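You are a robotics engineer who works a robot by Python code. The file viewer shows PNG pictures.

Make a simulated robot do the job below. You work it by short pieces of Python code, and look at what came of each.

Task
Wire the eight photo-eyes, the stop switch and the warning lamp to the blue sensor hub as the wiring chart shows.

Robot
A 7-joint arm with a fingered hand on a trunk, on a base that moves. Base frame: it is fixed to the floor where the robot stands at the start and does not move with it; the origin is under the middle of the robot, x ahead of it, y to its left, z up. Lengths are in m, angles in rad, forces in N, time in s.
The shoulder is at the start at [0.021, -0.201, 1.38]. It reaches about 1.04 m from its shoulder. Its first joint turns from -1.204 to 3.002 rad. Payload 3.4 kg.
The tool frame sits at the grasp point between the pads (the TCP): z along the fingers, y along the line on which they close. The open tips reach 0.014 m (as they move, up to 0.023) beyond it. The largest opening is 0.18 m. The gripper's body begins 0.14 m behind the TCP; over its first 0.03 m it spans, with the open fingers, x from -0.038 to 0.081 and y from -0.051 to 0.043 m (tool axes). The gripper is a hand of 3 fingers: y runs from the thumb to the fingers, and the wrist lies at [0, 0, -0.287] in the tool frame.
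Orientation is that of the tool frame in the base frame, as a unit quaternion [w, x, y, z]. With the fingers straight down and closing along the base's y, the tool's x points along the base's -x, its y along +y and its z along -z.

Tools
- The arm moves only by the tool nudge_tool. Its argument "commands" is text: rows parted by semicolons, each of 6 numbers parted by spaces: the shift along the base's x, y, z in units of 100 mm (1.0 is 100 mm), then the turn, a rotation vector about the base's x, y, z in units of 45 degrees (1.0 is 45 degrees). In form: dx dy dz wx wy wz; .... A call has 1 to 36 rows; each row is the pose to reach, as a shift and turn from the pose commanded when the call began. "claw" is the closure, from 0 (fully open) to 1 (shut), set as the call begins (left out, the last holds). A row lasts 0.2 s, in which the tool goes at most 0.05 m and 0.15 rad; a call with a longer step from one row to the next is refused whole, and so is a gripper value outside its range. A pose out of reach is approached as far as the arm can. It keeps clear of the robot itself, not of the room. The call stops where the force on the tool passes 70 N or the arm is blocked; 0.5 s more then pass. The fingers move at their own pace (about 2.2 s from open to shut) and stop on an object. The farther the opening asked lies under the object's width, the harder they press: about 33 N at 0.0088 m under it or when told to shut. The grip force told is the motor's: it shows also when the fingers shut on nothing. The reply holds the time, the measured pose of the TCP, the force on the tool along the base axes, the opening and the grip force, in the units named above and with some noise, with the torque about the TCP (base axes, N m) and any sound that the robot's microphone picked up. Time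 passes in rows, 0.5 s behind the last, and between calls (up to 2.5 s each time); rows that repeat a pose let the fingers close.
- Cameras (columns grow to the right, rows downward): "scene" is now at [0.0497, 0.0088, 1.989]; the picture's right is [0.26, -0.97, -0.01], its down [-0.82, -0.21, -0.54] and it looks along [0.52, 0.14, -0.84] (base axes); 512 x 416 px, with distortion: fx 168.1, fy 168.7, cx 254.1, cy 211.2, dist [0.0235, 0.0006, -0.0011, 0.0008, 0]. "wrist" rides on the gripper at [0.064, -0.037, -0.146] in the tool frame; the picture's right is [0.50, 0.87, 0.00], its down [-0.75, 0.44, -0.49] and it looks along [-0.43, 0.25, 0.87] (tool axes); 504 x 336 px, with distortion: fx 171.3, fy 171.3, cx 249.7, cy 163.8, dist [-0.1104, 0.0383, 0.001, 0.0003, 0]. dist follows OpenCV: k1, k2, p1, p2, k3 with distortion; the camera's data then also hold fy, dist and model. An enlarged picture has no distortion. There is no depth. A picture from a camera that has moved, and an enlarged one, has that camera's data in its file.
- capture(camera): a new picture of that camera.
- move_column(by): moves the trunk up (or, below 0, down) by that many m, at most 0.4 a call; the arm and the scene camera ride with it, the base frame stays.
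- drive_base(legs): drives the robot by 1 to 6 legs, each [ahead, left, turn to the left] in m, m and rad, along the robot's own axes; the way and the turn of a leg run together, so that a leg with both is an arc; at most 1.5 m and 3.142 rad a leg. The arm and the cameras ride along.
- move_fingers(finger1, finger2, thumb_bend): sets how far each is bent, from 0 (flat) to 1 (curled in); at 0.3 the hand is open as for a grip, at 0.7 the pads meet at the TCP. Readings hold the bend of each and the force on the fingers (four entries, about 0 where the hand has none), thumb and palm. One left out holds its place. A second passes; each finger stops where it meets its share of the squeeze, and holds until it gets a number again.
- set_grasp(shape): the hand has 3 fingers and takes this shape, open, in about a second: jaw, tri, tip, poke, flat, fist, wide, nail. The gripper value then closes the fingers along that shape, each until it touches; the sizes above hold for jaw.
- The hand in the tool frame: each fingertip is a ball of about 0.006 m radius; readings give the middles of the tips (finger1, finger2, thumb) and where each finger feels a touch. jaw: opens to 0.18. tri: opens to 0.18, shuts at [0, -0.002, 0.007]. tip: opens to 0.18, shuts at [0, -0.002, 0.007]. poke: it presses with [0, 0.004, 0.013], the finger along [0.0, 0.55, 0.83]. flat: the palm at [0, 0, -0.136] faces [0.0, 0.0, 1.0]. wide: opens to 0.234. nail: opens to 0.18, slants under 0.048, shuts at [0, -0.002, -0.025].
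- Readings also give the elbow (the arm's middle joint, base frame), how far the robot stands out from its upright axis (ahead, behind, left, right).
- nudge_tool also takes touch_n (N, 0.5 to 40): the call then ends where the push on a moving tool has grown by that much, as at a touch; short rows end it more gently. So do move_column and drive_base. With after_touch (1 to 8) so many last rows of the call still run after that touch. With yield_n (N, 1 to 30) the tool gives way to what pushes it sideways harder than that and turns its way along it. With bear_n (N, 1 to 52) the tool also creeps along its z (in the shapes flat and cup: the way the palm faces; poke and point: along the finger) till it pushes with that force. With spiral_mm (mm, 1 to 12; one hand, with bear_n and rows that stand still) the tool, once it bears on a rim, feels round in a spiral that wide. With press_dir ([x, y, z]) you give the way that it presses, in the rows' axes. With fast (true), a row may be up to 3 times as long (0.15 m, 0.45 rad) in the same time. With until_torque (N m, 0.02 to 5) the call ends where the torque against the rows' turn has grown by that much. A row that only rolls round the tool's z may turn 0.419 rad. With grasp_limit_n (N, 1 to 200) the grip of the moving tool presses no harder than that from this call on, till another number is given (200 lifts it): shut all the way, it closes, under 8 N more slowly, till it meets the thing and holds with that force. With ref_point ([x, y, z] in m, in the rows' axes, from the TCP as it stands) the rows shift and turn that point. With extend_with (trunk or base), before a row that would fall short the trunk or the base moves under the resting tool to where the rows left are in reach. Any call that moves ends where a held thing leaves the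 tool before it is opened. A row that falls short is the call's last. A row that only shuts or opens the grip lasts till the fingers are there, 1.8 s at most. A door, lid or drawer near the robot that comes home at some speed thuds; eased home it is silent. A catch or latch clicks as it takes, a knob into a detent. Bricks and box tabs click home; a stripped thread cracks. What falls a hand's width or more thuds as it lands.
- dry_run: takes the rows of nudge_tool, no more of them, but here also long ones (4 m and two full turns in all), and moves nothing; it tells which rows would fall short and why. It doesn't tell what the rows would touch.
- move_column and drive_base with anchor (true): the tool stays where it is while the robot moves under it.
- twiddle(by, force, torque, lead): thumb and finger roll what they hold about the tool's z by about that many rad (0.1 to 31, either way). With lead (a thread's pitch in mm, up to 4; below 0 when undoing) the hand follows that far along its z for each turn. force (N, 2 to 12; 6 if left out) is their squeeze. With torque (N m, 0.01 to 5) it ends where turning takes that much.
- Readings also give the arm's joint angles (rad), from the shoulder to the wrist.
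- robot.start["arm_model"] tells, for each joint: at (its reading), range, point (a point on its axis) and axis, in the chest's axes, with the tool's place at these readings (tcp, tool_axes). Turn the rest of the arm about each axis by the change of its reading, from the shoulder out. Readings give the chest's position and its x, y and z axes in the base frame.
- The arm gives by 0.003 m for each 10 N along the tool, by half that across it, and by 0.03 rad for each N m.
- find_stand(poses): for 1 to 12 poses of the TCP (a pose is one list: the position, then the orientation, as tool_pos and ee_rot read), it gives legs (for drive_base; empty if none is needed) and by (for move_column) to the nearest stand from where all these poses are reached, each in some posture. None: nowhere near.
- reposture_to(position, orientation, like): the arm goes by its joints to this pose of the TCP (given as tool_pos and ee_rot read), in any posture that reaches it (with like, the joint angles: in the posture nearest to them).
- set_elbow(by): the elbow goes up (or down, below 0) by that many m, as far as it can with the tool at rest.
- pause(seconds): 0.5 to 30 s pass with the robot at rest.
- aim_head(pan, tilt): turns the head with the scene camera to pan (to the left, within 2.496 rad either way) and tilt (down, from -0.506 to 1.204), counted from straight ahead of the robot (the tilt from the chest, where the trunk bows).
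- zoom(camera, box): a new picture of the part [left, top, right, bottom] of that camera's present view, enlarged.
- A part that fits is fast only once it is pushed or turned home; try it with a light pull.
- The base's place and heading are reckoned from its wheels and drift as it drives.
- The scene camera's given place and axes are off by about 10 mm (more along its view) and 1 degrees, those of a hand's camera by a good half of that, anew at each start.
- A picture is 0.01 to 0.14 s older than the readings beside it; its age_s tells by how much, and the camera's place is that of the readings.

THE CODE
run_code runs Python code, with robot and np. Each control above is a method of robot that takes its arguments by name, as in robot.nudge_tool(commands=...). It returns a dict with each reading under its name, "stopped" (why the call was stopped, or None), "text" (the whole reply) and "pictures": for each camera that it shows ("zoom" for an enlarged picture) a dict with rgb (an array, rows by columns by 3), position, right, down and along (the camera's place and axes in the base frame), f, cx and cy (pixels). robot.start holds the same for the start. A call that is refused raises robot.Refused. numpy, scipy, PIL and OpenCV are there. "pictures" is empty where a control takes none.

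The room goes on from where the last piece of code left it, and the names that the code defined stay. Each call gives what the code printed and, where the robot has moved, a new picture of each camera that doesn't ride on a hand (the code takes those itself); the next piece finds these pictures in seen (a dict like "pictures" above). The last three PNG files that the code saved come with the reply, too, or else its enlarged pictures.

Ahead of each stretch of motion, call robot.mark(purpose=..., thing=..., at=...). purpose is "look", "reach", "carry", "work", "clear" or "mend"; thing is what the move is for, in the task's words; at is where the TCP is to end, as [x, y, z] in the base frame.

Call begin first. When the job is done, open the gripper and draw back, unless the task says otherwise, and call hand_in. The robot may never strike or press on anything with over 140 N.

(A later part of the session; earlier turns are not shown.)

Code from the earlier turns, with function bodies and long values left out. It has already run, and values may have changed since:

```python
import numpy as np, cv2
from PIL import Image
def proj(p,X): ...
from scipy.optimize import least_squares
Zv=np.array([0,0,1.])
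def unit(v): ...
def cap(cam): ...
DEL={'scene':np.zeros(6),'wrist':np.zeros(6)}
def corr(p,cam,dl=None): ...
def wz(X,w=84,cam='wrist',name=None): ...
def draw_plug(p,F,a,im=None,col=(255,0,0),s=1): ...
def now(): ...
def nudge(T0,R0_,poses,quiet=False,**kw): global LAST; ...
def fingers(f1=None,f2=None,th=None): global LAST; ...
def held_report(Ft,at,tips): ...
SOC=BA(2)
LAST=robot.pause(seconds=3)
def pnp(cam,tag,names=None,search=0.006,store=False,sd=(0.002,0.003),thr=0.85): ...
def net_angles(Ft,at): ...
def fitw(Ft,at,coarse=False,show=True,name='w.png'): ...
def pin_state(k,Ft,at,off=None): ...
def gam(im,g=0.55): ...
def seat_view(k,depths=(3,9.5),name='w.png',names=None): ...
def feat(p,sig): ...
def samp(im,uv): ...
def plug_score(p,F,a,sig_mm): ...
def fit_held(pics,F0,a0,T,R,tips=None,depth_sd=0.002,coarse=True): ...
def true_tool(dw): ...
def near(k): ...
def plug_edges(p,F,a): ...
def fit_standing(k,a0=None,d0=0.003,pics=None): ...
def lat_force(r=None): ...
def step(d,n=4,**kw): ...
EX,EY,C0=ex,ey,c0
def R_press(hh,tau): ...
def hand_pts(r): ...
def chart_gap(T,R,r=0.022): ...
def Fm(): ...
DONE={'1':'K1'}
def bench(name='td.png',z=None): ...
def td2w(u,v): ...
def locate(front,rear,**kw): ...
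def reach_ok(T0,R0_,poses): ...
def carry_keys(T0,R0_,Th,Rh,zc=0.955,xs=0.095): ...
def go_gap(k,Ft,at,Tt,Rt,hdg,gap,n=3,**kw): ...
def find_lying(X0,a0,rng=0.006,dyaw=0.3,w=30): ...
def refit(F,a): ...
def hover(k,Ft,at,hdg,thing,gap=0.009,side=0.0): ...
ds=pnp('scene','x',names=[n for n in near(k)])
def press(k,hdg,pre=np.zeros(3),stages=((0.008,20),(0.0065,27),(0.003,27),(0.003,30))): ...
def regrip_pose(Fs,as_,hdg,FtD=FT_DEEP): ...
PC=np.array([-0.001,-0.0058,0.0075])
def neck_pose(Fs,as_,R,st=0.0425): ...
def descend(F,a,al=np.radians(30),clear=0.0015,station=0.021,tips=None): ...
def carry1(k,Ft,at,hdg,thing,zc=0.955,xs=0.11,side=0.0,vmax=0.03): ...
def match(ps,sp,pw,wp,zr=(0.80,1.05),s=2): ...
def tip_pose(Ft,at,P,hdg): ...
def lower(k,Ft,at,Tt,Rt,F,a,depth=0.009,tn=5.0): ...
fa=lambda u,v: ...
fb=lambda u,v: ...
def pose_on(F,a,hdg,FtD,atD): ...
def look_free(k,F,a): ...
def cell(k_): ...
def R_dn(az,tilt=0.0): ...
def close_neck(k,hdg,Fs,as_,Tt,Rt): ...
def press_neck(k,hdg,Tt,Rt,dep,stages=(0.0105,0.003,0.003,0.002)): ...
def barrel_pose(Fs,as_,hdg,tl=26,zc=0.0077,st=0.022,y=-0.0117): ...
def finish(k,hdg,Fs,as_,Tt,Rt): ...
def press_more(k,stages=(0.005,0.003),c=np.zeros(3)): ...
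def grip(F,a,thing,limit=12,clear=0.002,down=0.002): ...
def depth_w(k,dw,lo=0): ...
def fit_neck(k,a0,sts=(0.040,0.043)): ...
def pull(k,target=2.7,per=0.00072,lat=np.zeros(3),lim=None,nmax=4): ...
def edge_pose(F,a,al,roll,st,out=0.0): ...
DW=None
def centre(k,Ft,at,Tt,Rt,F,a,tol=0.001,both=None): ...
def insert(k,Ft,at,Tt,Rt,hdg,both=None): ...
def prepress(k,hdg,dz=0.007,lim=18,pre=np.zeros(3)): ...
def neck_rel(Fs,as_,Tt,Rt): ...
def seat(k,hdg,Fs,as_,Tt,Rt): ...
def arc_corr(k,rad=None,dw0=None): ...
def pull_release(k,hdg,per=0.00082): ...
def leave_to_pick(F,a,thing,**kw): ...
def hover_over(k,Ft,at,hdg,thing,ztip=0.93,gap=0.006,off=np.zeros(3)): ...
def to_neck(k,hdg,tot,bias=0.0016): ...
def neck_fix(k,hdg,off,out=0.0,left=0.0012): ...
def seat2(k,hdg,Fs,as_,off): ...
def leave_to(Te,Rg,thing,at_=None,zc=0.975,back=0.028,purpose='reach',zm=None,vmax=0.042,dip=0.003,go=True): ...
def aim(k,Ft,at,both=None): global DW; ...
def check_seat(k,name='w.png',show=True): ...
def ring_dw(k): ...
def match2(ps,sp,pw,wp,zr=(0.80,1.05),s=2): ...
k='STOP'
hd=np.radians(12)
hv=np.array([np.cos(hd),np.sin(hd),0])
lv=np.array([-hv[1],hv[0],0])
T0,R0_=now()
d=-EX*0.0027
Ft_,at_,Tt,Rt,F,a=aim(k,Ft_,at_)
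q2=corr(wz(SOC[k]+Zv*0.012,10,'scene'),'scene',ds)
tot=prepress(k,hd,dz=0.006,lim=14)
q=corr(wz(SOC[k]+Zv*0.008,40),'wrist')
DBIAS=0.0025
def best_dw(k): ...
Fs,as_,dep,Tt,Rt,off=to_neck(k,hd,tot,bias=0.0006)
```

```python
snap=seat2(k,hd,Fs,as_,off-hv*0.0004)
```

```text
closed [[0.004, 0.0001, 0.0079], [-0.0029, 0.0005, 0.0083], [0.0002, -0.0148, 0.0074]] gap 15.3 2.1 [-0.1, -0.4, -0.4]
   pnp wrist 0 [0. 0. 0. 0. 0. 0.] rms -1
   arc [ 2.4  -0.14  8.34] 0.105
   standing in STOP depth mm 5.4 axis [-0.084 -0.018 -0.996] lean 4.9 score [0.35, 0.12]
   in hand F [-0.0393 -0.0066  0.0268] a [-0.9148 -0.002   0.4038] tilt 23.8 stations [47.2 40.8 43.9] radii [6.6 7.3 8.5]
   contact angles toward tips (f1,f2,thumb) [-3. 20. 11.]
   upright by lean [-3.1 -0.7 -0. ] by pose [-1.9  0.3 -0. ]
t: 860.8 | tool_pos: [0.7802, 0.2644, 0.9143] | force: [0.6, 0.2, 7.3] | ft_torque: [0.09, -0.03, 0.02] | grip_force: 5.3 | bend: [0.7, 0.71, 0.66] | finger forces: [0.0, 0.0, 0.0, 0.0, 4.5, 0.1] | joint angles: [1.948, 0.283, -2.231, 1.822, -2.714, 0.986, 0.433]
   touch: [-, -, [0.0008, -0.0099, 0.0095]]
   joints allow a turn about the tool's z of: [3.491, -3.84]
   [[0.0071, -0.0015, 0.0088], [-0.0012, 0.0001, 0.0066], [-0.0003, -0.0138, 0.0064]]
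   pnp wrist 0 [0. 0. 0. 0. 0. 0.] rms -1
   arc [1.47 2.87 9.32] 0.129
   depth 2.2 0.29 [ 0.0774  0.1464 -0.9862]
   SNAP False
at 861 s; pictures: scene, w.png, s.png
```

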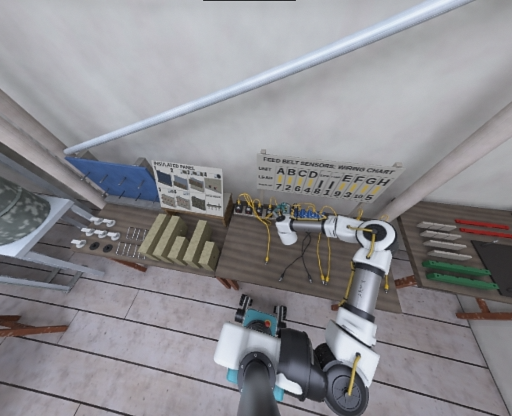

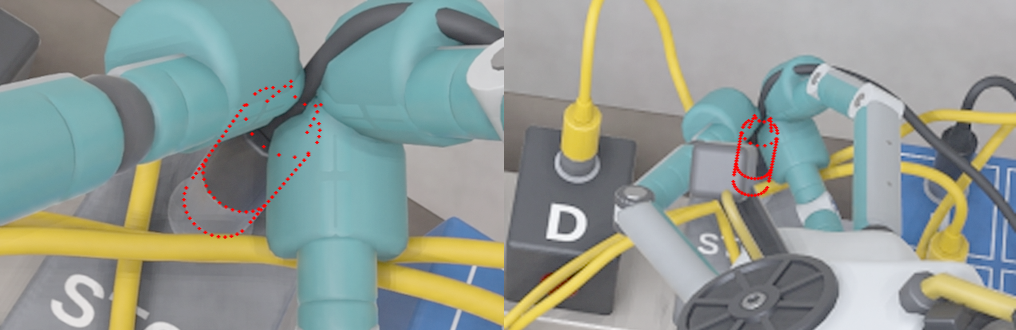

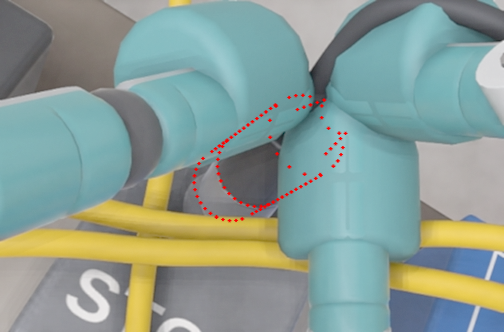

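```python
T,R=now()
q=corr(wz(T+R@np.array([-0.014,-0.006,0.014]),60),'wrist'); 
F1,a1,s1_=fit_held([q],T+R@np.array([-0.0375,-0.006,0.028]),R@unit([-0.9,0,0.43]),T,R,coarse=True,depth_sd=0.0015)
print(R.T@(F1-T),R.T@a1,a1,s1_,'neck',(R.T@(F1-a1*0.0425-T)-PC)*1000)
Image.fromarray(np.hstack([gam(q['rgb'],0.8),draw_plug(q,F1,a1,gam(q['rgb'],0.8))])).save('a.png')
q2=corr(wz(SOC[k]+Zv*0.03,12,'scene'),'scene',ds); Image.fromarray(gam(q2['rgb'],0.8)).save('b.png')
```

```text
[-0.0387 -0.012   0.0281] [-0.8303 -0.1753  0.529 ] [ 0.0355  0.1856 -0.982 ] 0.29043547965957084 neck [-2.4486  1.2286 -1.8868]
at 861 s; pictures: a.png, b.png
```

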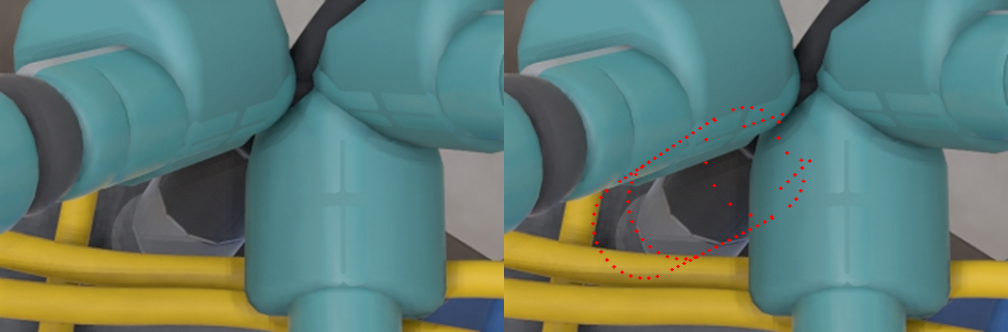

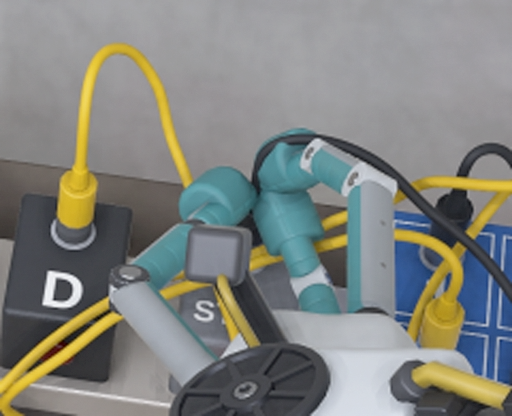

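```python
def circ(F,a,st,r=0.007,n=180):
    e1=unit(np.cross(a,[0,1,0.1])); e2=np.cross(a,e1); th=np.linspace(0,2*np.pi,n)
    return F-a*st+r*(np.outer(np.cos(th),e1)+np.outer(np.sin(th),e2))
def man_fit(q,T,R,pts,prior_y=-0.0068,z0=None):
    def pose(x):
        a=unit([x[3],x[4],-1]); return T+R@(np.array([-0.038,-0.006,0.027])+x[:3]*1e-3),a
    def res(x):
        F,a=pose(x); r=[]
        for st,P in pts.items():
            C=proj(q,circ(F,a,st,0.0069,720))
            for p_ in P: r.append(np.min(np.linalg.norm(C-np.array(p_),axis=1))/1.5)
        N=R.T@(F-a*0.041-T); r+=[(N[1]-prior_y)/0.0008,x[3]/0.07,x[4]/0.07,((F-T)@a-0.0445)/0.0025]
        return r
    s=least_squares(res,np.array([0,0,0,0,0.]),x_scale=[1,1,1,0.02,0.02],diff_step=None); F,a=pose(s.x)
    print('F',R.T@(F-T),'a',a,'cost',round(s.cost,1)); held_report(R.T@(F-T),R.T@a,LAST['fingertips']); off=F-a*0.0425-(T+R@PC); print('neck out %.1f left %.1f up %.1f'%(off@hv*1e3,off@lv*1e3,off[2]*1e3))
    return F,a
F1,a1=man_fit(q,T,R,{0.011:[(160,180),(168,212),(187,237),(213,244),(240,238)],0.032:[(240,149),(247,155)],0.0:[(133,225),(138,200),(140,245)]})
Image.fromarray(np.hstack([gam(q['rgb'],0.6),draw_plug(q,F1,a1,gam(q['rgb'],0.6))])).save('a.png'); print(F1-SOC[k])
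```

```text
F [-0.0345 -0.0069  0.0258] a [-0.0287  0.0056 -0.9996] cost 4.5
   in hand F [-0.0345 -0.0069  0.0258] a [-0.8934 -0.0126  0.4491] tilt 26.7 stations [44.8 38.4 39.1] radii [6.  6.9 7.6]
neck out 1.4 left 0.6 up 4.4
[-0.0016 -0.0004  0.0078]
at 861 s; pictures: a.png
```

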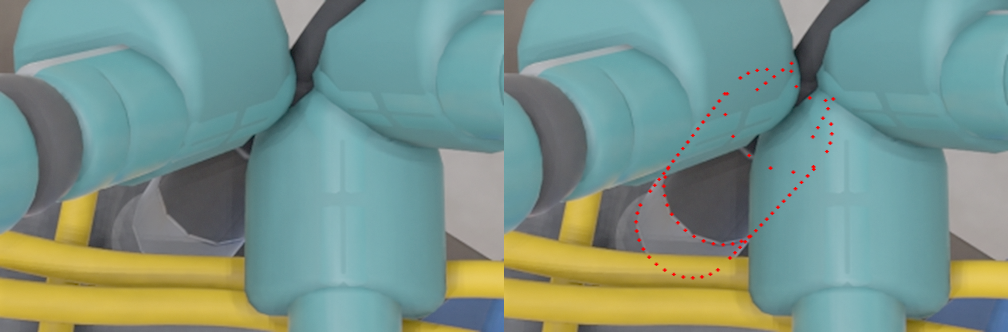

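```python
snap=press_more(k,stages=(0.0055,0.003),c=hv*0.0003); print(snap,LAST['fingertips'])
T,R=now(); q=corr(wz(T+R@np.array([-0.014,-0.006,0.014]),60),'wrist'); Image.fromarray(gam(q['rgb'],0.7)).save('a.png')
```

```text
t: 861.4 | tool_pos: [0.7787, 0.2656, 0.9115] | force: [-0.6, 0.9, 12.1] | ft_torque: [0.18, -0.04, -0.01] | grip_force: 4.8 | bend: [0.7, 0.72, 0.66] | finger forces: [0.1, 0.0, 0.1, 0.0, 9.5, 0.0] | joint angles: [1.937, 0.283, -2.229, 1.817, -2.723, 0.988, 0.436]
   touch: [-, -, [-0.002, -0.0135, 0.0118]]
   joints allow a turn about the tool's z of: [3.316, -3.84]
t: 862.3 | tool_pos: [0.779, 0.2661, 0.9111] | force: [-1.3, 1.6, 16.5] | ft_torque: [0.27, -0.12, -0.01] | grip_force: 5.0 | bend: [0.7, 0.72, 0.66] | finger forces: [0.0, 0.0, 0.0, 0.0, 13.5, 0.0] | joint angles: [1.932, 0.283, -2.227, 1.815, -2.733, 0.988, 0.442]
   touch: [-, -, [-0.003, -0.0123, 0.0123]]
   joints allow a turn about the tool's z of: [3.316, -3.84]
False [[0.0071, -0.0017, 0.0094], [0.001, -0.0002, 0.0056], [-0.0003, -0.0131, 0.0055]]
at 862 s; pictures: scene, a.png
```

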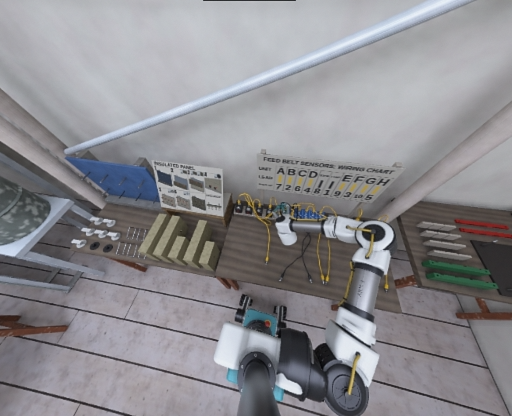

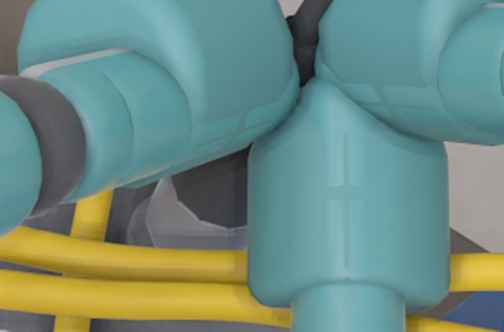

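```python
T0,R0_=now(); robot.mark(purpose='mend',thing='regrip the neck of the plug in STOP',at=(T0+Zv*0.004).tolist())
nudge(T0,R0_,[(T0+Zv*0.007,R0_),(T0+Zv*0.0145,R0_)])
fingers(0.70,0.70,0.61)
T,R=now(); q=corr(wz(T+R@np.array([-0.016,-0.006,0.018]),70),'wrist')
F1,a1,s1_=fit_held([q],T+R@np.array([-0.0345,-0.0069,0.028]),unit([-0.06,0,-1]),T,R,coarse=True,depth_sd=0.0015)
print(R.T@(F1-T),a1,s1_); off=F1-a1*0.0425-(T+R@PC); print('neck out %.1f left %.1f up %.1f'%(off@hv*1e3,off@lv*1e3,off[2]*1e3))
Image.fromarray(np.hstack([gam(q['rgb'],0.7),draw_plug(q,F1,a1,gam(q['rgb'],0.7))])).save('a.png')
```

```text
t: 863.3 | tool_pos: [0.7777, 0.2641, 0.915] | force: [-0.2, -1.7, -0.2] | ft_torque: [-0.02, 0.0, -0.04] | grip_force: 6.6 | bend: [0.7, 0.71, 0.67] | finger forces: [0.0, 0.1, 0.1, 0.0, 0.1, 0.1] | joint angles: [1.953, 0.288, -2.224, 1.824, -2.695, 0.981, 0.417]
   joints allow a turn about the tool's z of: [3.491, -3.84]
t: 864.5 | tool_pos: [0.7779, 0.266, 0.916] | force: [0.9, 0.6, 1.4] | mean force: [-0.43, -0.29, 0.3] | ft_torque: [-0.01, 0.03, 0.02] | grip_force: 0.1 | bend: [0.7, 0.7, 0.61] | finger forces: [0.0, 0.5, 0.1, 0.1, 0.0, 0.0] | joint angles: [1.953, 0.286, -2.224, 1.824, -2.697, 0.983, 0.419]
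   touch: [-, [-0.0049, 0.0011, 0.0127], -]
   tips [[0.006, 0.0035, 0.0071], [-0.006, 0.004, 0.007], [0.0001, -0.0264, 0.007]] gap 0.0151
[-0.0356 -0.0056  0.0277] [-0.0838 -0.0536 -0.995 ] 0.4479252843708321
neck out 5.0 left 1.3 up 2.3
at 864 s; pictures: scene, a.png
```

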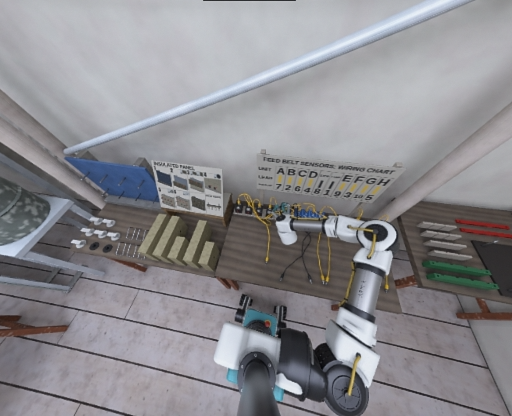

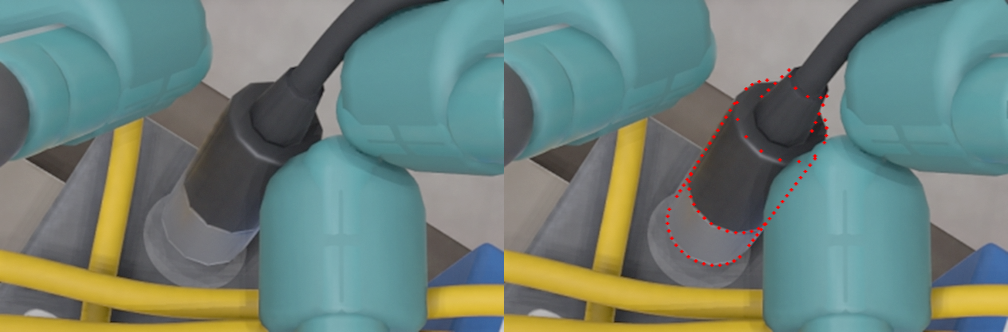

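```python
def rel_fit(Ft_,a_w,w=70,sd=0.0015):
    T,R=now(); q=corr(wz(T+R@np.array([-0.018,-0.006,0.016]),w),'wrist')
    F1,a1,s1_=fit_held([q],T+R@Ft_,a_w,T,R,coarse=False,depth_sd=sd)
    off=F1-a1*0.0425-(T+R@PC); print('  ',R.T@(F1-T),a1,round(s1_,2),'neck out %.1f left %.1f up %.1f'%(off@hv*1e3,off@lv*1e3,off[2]*1e3))
    Image.fromarray(np.hstack([gam(q['rgb'],0.7),draw_plug(q,F1,a1,gam(q['rgb'],0.7))])).save('a.png')
    return F1,a1,off,T,R
T0,R0_=now(); d=hv*0.0054+Zv*0.003+lv*0.0
nudge(T0,R0_,[(T0+Zv*d[2]*0.9-lv*0.0008,R0_),(T0+d*[0.55,0.55,1]-lv*0.0005,R0_),(T0+d,R0_)])
T,R=now(); F1,a1,off,T,R=rel_fit(R.T@(F1-T),a1)
```

```text
t: 865.6 | tool_pos: [0.7834, 0.2668, 0.919] | force: [-0.1, -0.7, -0.1] | ft_torque: [0.0, 0.01, -0.03] | grip_force: 0.1 | bend: [0.7, 0.7, 0.61] | finger forces: [0.0, 0.1, 0.0, 0.1, 0.0, 0.1] | joint angles: [1.967, 0.276, -2.232, 1.808, -2.683, 0.963, 0.421]
   joints allow a turn about the tool's z of: [3.491, -3.84]
   [-0.0404 -0.0058  0.0247] [-0.0784 -0.0401 -0.9961] 0.43 neck out -0.2 left 1.0 up -0.5
at 866 s; pictures: scene, a.png
```

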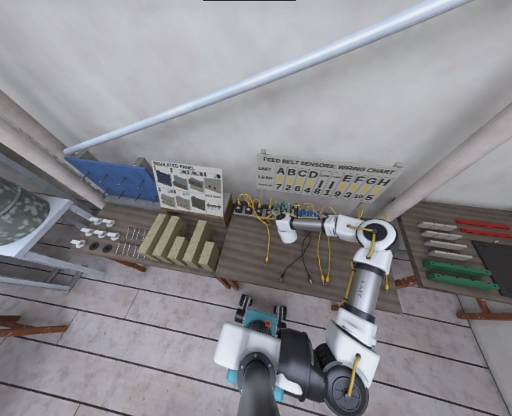

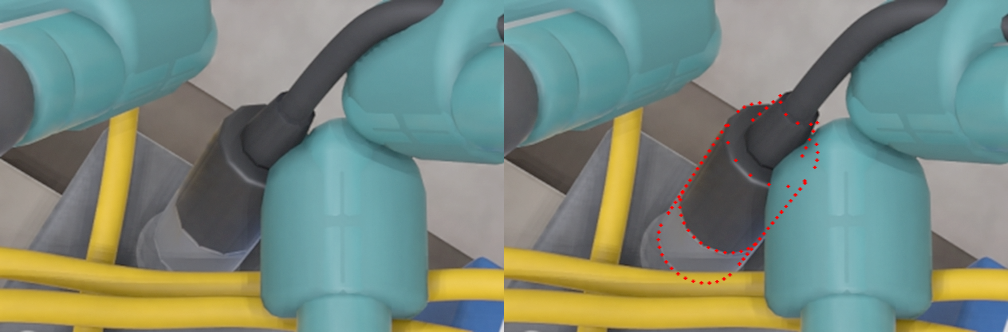

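```python
T0,R0_=now(); d=hv*0.0002
nudge(T0,R0_,[(T0+d,R0_)]*6,claw=1.0,grasp_limit_n=10); print(LAST['fingertips'])
T,R=now(); F1,a1,off,T,R=rel_fit(R.T@(F1-T),a1)
```

```text
t: 867.4 | tool_pos: [0.7835, 0.2668, 0.919] | force: [-0.3, -0.8, -0.3] | mean force: [-0.01, -0.21, 0.46] | ft_torque: [0.03, -0.02, 0.01] | grip_force: 8.5 | bend: [0.71, 0.71, 0.66] | finger forces: [0.1, 0.0, 0.1, 0.0, 3.2, 0.0] | joint angles: [1.967, 0.276, -2.232, 1.806, -2.683, 0.963, 0.421]
   touch: [-, -, [-0.0013, -0.0097, 0.0082]]
   joints allow a turn about the tool's z of: [3.491, -3.84]
[[0.0046, -0.0009, 0.0086], [-0.0024, 0.0011, 0.0089], [-0.0001, -0.0144, 0.0073]]
   [-0.0398 -0.006   0.0261] [ 0.0073 -0.0291 -0.9995] 0.31 neck out -2.4 left 1.5 up -0.5
at 867 s; pictures: scene, a.png
```

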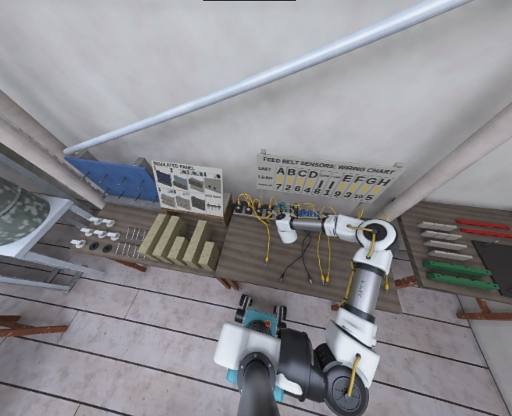

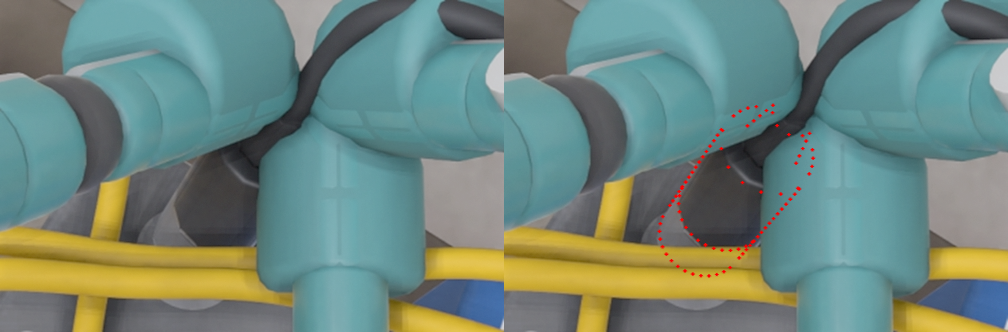

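```python
cc=np.array([-0.003,-0.0019,0])
T0,R0_=now(); robot.mark(purpose='work',thing='press plug home in socket '+k,at=(T0+cc-Zv*0.008).tolist())
d=-Zv*0.009
nudge(T0,R0_,[(T0+cc*min(1,2*s)+d*s**1.4,R0_) for s in (0.2,0.4,0.6,0.8,1)]); print(LAST['fingertips'])
tp=np.array(LAST['fingertips']); 
T,R=now(); q=corr(wz(T+R@np.array([-0.018,-0.006,0.016]),70),'wrist'); Image.fromarray(gam(q['rgb'],0.7)).save('a.png')
```

```text
t: 868.8 | tool_pos: [0.7824, 0.2643, 0.9163] | force: [-0.4, -0.9, 10.4] | ft_torque: [0.09, -0.06, -0.02] | grip_force: 9.7 | bend: [0.71, 0.71, 0.66] | finger forces: [0.0, 0.1, 0.0, 0.0, 5.3, 0.0] | joint angles: [1.955, 0.283, -2.231, 1.815, -2.707, 0.976, 0.429]
   touch: [-, -, [-0.0012, -0.0098, 0.0074]]
   joints allow a turn about the tool's z of: [3.491, -3.84]
[[0.0046, -0.0009, 0.0086], [-0.0021, 0.0006, 0.0089], [-0.0001, -0.0144, 0.0073]]
at 869 s; pictures: scene, a.png
```

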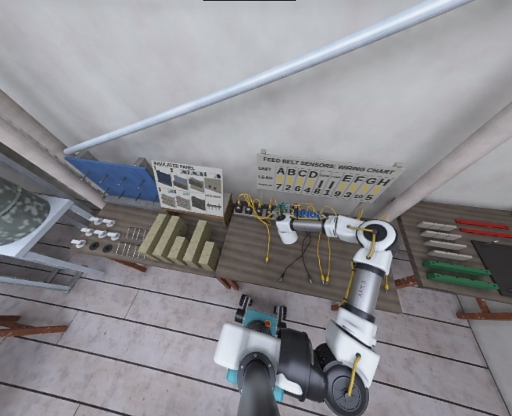

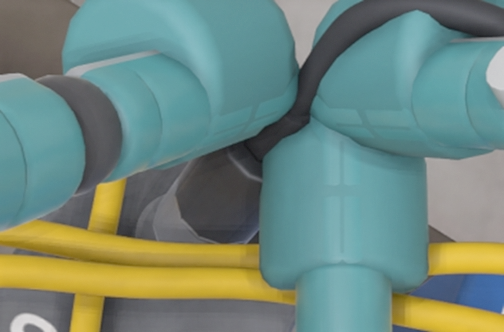

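```python
snap=press_more(k,stages=(0.0055,0.003),c=-hv*0.0008); print(snap,LAST['fingertips'])
T,R=now(); q=corr(wz(T+R@np.array([-0.018,-0.006,0.016]),70),'wrist'); Image.fromarray(gam(q['rgb'],0.7)).save('a.png')
```

```text
t: 869.4 | tool_pos: [0.7812, 0.2656, 0.9117] | force: [-0.9, 0.2, 12.6] | ft_torque: [0.09, -0.06, 0.02] | grip_force: 10.0 | bend: [0.71, 0.71, 0.66] | finger forces: [0.0, 0.1, 0.0, 0.1, 5.7, 0.0] | joint angles: [1.943, 0.283, -2.231, 1.812, -2.719, 0.981, 0.435]
   touch: [-, -, [-0.0012, -0.01, 0.0071]]
   joints allow a turn about the tool's z of: [3.491, -3.84]
   heard: snap
True [[0.0046, -0.0009, 0.0086], [-0.0017, 0.0011, 0.0081], [-0.0001, -0.0144, 0.0073]]
at 869 s; pictures: scene, a.png
```

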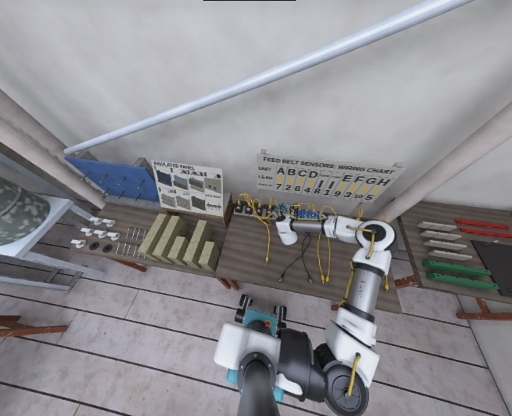

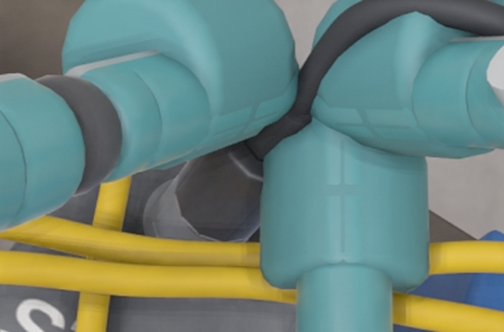

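```python
r=pull_release(k,hd,per=0.00078); print(r)
out=bench()
pw=corr(cap('wrist'),'wrist'); Image.fromarray(gam(pw['rgb'],0.8)).resize((1008,672),Image.LANCZOS).save('a.png')
```

```text
pull [-0.4 -0.4 -0.4] [-0.4, -0.4, -0.4] [0.7814, 0.2638, 0.9151] 0.8 None
t: 872.4 | tool_pos: [0.7801, 0.2638, 0.9163] | force: [0.1, -0.3, 0.3] | mean force: [-0.04, 0.15, -0.05] | ft_torque: [0.01, -0.01, 0.0] | grip_force: 0.1 | bend: [0.7, 0.7, 0.61] | finger forces: [0.0, 0.0, 0.0, 0.0, 0.1, 0.1] | joint angles: [1.957, 0.288, -2.225, 1.82, -2.695, 0.976, 0.417]
   tips [[0.0063, 0.0026, 0.0072], [-0.0056, 0.0029, 0.0085], [0.0005, -0.0271, 0.0075]] gap 0.0157
   pnp wrist 0 [0. 0. 0. 0. 0. 0.] rms -1
   arc [ 0.79 -0.    9.28] 0.193
   depth 13.7 0.39 [-0.1263  0.0568 -0.9904]
(np.float64(-0.4), np.float64(13.741620661972348))
at 872 s; pictures: scene, w.png, td.png, a.png
```

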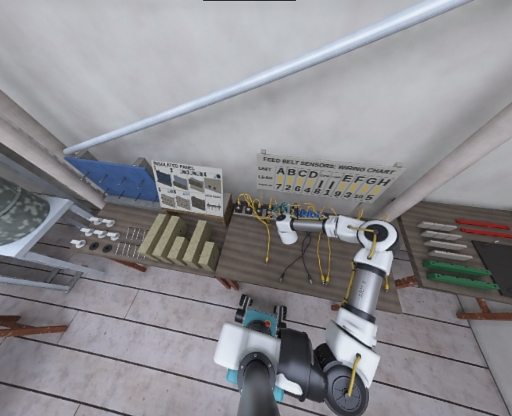

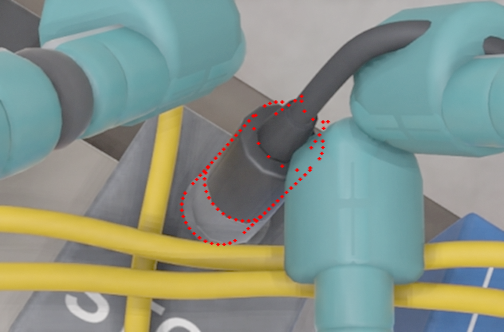

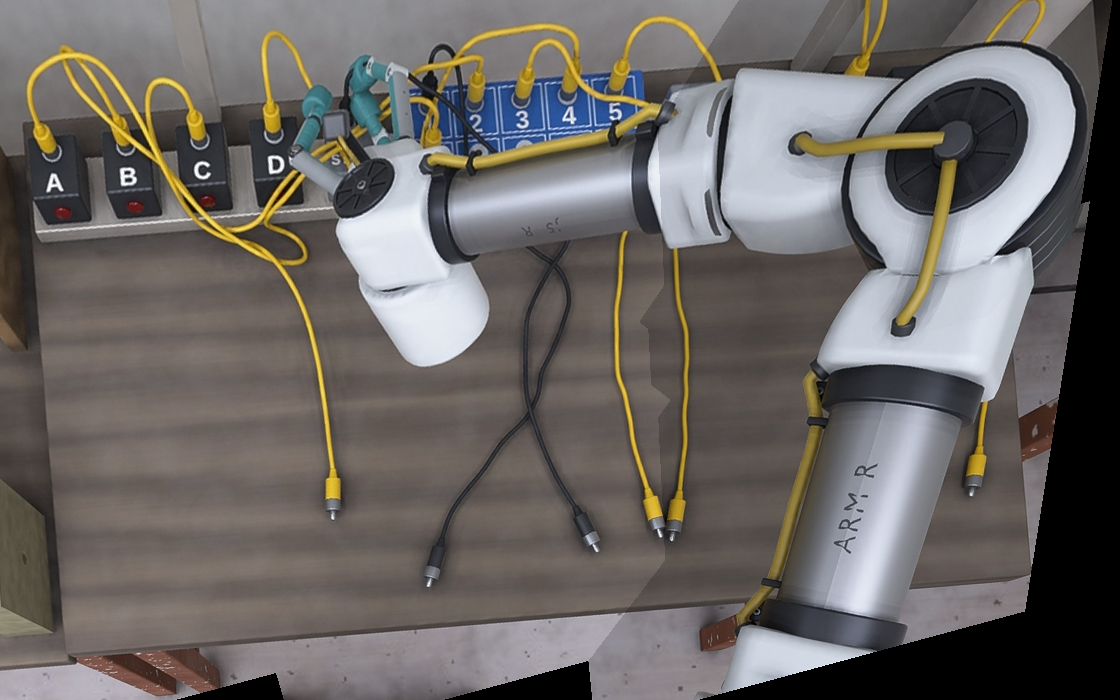

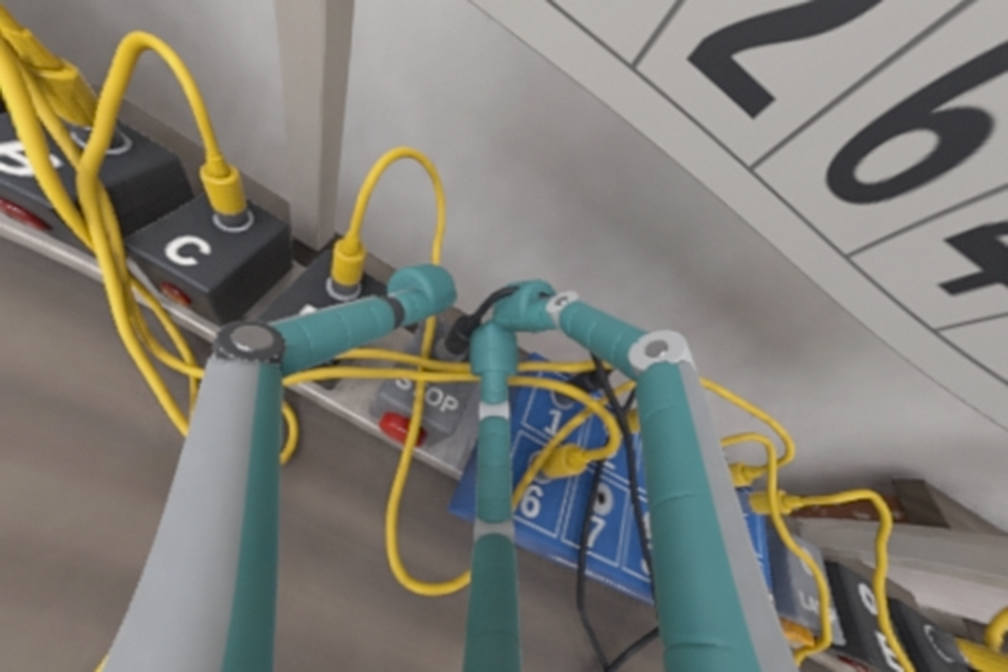

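```python
DONE['STOP']='K2'; DBIAS=0.0
Fp,ap=locate((333,510),(333,478))
thing='free plug of the A lead'
Tg,Rg=leave_to_pick(Fp,ap,thing,zc=0.96,dip=0.003)
F2,a2,s=refit(Fp,ap); print(LAST['fingertips'])
z=corr(wz([0.76,0.20,0.88],60,'scene'),'scene',ds); Image.fromarray(z['rgb']).resize((1024,832),Image.LANCZOS).save('s.png')
```

```text
scene fit [0.4389 0.2868 0.8078] [-1.     -0.0024  0.    ] 0.6
chart gap 80 rows 17
t: 876.2 | tool_pos: [0.4666, 0.2776, 0.841] | force: [-1.3, 0.4, -0.1] | ft_torque: [-0.01, 0.01, 0.0] | grip_force: 0.0 | bend: [0.7, 0.7, 0.61] | finger forces: [0.0, 0.1, 0.0, 0.1, 0.0, 0.0] | joint angles: [1.815, 0.202, -2.164, 1.484, -0.96, 1.321, -0.527]
   joints allow a turn about the tool's z of: [3.665, -2.618]
hover fit [0.4377 0.2868 0.8078] [-1.      0.0057  0.    ] 0.68 shift [-1.1 -0.   0. ]
[[0.0063, 0.0026, 0.0072], [-0.0056, 0.0029, 0.0085], [0.0005, -0.0271, 0.0075]]
at 876 s; pictures: scene, w.png, s.png
```

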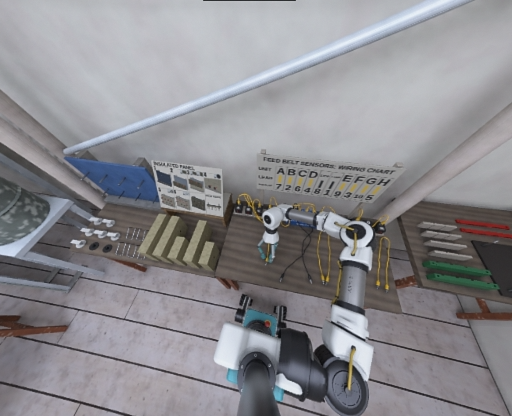

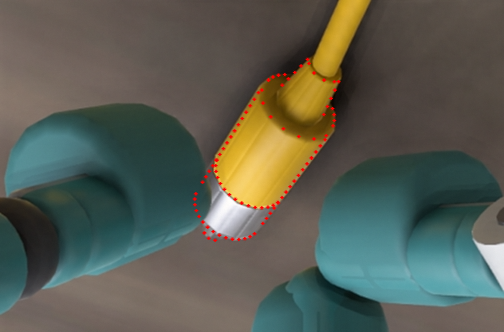

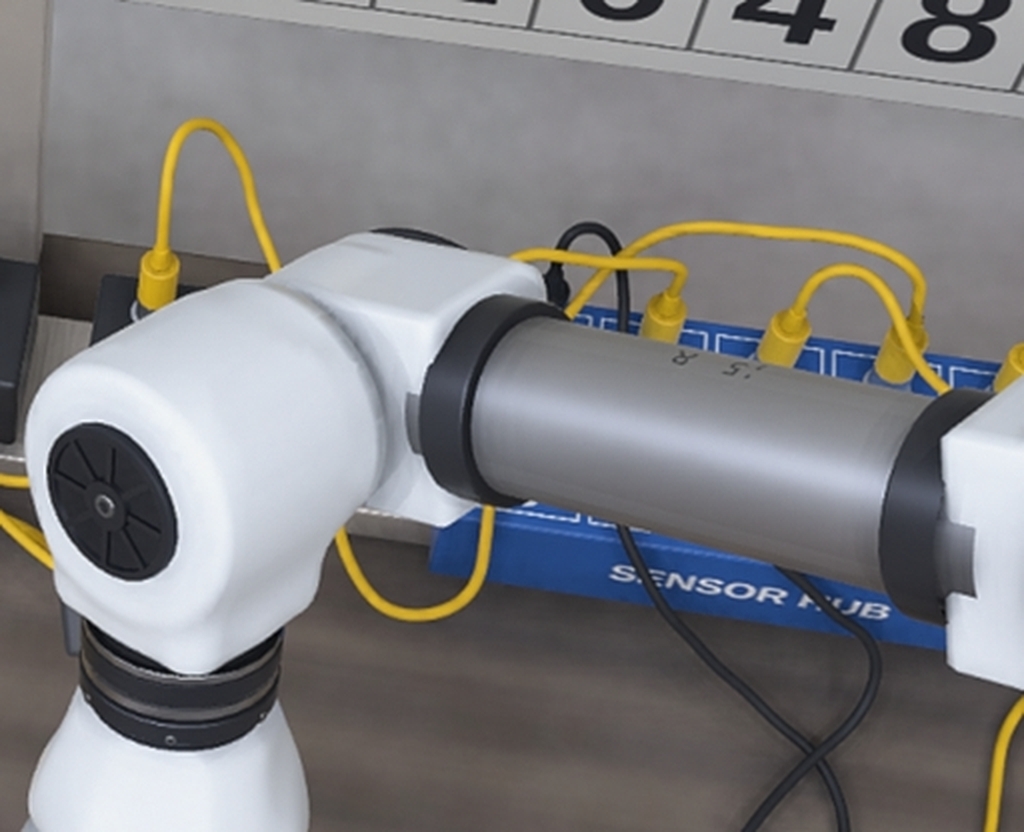

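```python
Ft,at=grip(F2,a2,thing)
k='7'; hd=np.radians(30); thing='plug of the A lead to port 7'
Ft,at=carry1(k,Ft,at,hd,thing,zc=0.96,xs=0.10,side=0.0,vmax=0.028)
dw=pnp('wrist','x',names=near(k))
pw=corr(cap('wrist'),'wrist',dw); Image.fromarray(gam(pw['rgb'],0.8)).resize((1008,672),Image.LANCZOS).save('a.png')
ps=corr(wz([0.72,0.32,0.86],96,'scene'),'scene',ds); Image.fromarray(ps['rgb']).resize((1024,832),Image.LANCZOS).save('s.png')
```

```text
wrist fit [0.4377 0.2868 0.8078] [-1.      0.0068  0.    ] 0.68 shift [-0.  0.  0.]
stopped: stopped in row 9: the force on the tool changed by as much as was asked; the commanded pose now lies on the row's line, as far along as the tool got | t: 878.5 | tool_pos: [0.4646, 0.2764, 0.8177] | force: [0.2, 0.0, 1.7] | ft_torque: [0.08, -0.01, -0.05] | grip_force: 1.1 | bend: [0.7, 0.7, 0.61] | finger forces: [0.0, 0.1, 0.1, 0.1, 1.8, 0.1] | joint angles: [1.775, 0.199, -2.176, 1.471, -0.983, 1.292, -0.524]
   touch: [-, -, [0.0043, -0.028, 0.015]]
   joints allow a turn about the tool's z of: [3.665, -2.618]
   stopped in row 9: the force on the tool changed by as much as was asked; the commanded pose now lies on the row's line, as far along as the tool got
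   off [-0.8 -0.1  1.4]
t: 879.5 | tool_pos: [0.4642, 0.2768, 0.8169] | force: [-0.9, 0.6, 2.4] | mean force: [-0.56, 0.71, 2.28] | ft_torque: [0.07, 0.0, 0.01] | grip_force: 12.0 | bend: [0.71, 0.71, 0.63] | finger forces: [0.1, 0.0, 0.0, 0.0, 12.2, 0.0] | joint angles: [1.772, 0.197, -2.176, 1.466, -0.983, 1.292, -0.527]
   touch: [-, -, [-0.0001, -0.0167, 0.0069]]
   joints allow a turn about the tool's z of: [3.665, -2.618]
   in hand F [-0.0217 -0.01    0.0174] a [-0.916  -0.0006  0.4011] tilt 23.6 stations [27.5 19.8 24. ] radii [11.8 11.8 11.1]
   score 0.47
   contact angles toward tips (f1,f2,thumb) [-9.  8.  6.]
   tips [[0.0042, 0.0019, 0.0061], [-0.0036, 0.001, 0.0075], [-0.0004, -0.0212, 0.0078]]
t: 884.6 | tool_pos: [0.6618, 0.1293, 0.961] | force: [-0.3, 1.0, -0.4] | ft_torque: [-0.02, 0.0, 0.01] | grip_force: 8.5 | bend: [0.7, 0.71, 0.63] | finger forces: [0.0, 0.1, 0.0, 0.0, 8.6, 0.0] | joint angles: [1.731, 1.169, -1.895, 2.271, -2.822, 0.602, -0.262]
   touch: [-, -, [0.0002, -0.0166, 0.0068]]
   joints allow a turn about the tool's z of: [5.411, -2.793]
   in hand F [-0.0229 -0.0094  0.0136] a [-0.9842  0.0478  0.1706] tilt 9.8 stations [27.1 18.8 24.2] radii [12.4 12.2 10.8]
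   score 0.51
   contact angles toward tips (f1,f2,thumb) [ 4. 11. 17.]
   turned in hand by 14.1
   pnp wrist 3 [-0.8  0.4 -0.2 -0.2 -0.5  0.8] rms 0.13
at 887 s; pictures: scene, w.png, a.png, s.png
```

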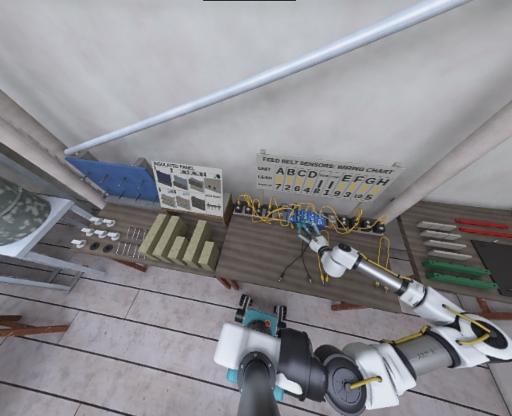

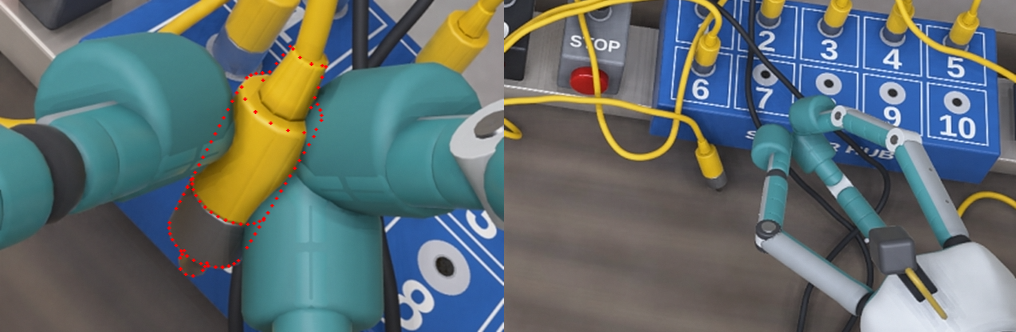

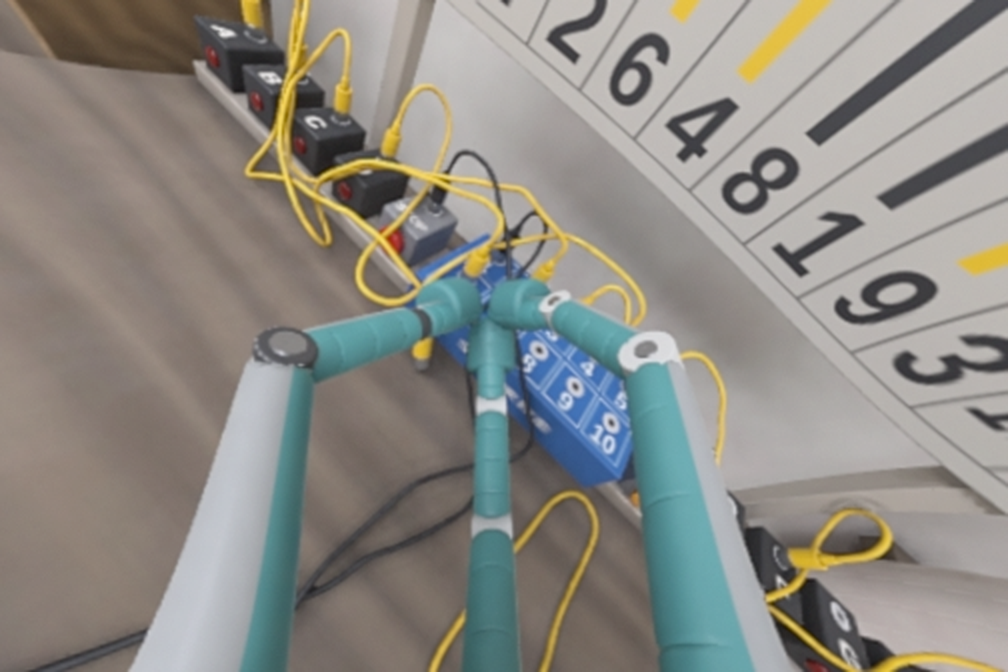

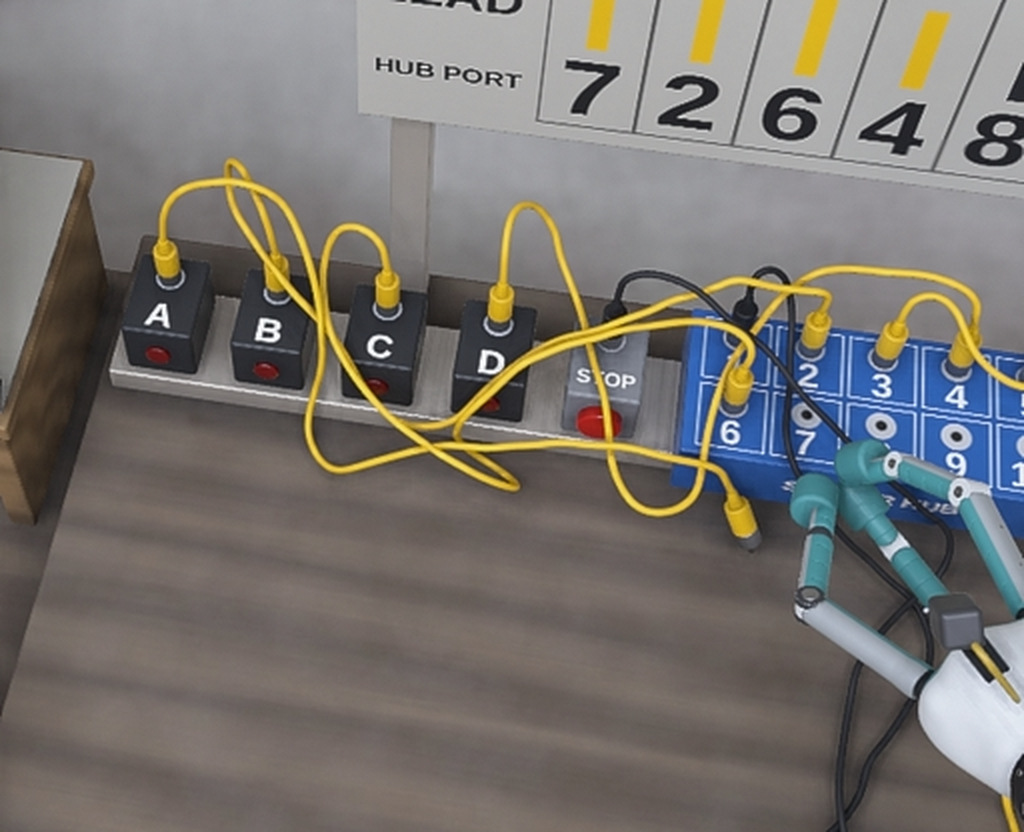

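```python
print(LAST['text'][:600])
z=corr(wz([0.72,0.42,0.88],50,'scene'),'scene',ds); Image.fromarray(z['rgb']).resize((1024,832),Image.LANCZOS).save('b.png')
ps2=corr(wz([0.69,0.21,0.83],36,'scene'),'scene',ds); Image.fromarray(ps2['rgb']).resize((1024,832),Image.LANCZOS).save('s.png')
pw2=corr(wz([0.70,0.31,0.86],200),'wrist',dw); Image.fromarray(gam(pw2['rgb'],0.8)).resize((1008,672),Image.LANCZOS).save('a.png')
```

```text
t: 884.6
tool_pos: [0.6618, 0.1293, 0.961]
ee_rot: [-0.14, 0.81, 0.215, 0.528]
force: [-0.3, 1.0, -0.4]
ft_torque: [-0.02, 0.0, 0.01]
finger_gap: 0.0122
grip_force: 8.5
shape: jaw
bend: [0.7, 0.71, 0.63]
finger forces: [0.0, 0.1, 0.0, 0.0, 8.6, 0.0]
fingertips: [[0.0037, 0.0017, 0.0081], [-0.0026, 0.0023, 0.0079], [-0.0004, -0.0212, 0.0078]]
touch: [-, -, [0.0002, -0.0166, 0.0068]]
joint angles: [1.731, 1.169, -1.895, 2.271, -2.822, 0.602, -0.262]
elbow: [0.279, -0.293, 1.2143]
joints allow a turn about the tool's z of: [5.411, -2.793]
trunk travel left (down, up): [-0.312, 0.23]
robot x, y, h
at 887 s; pictures: b.png, s.png, a.png
```

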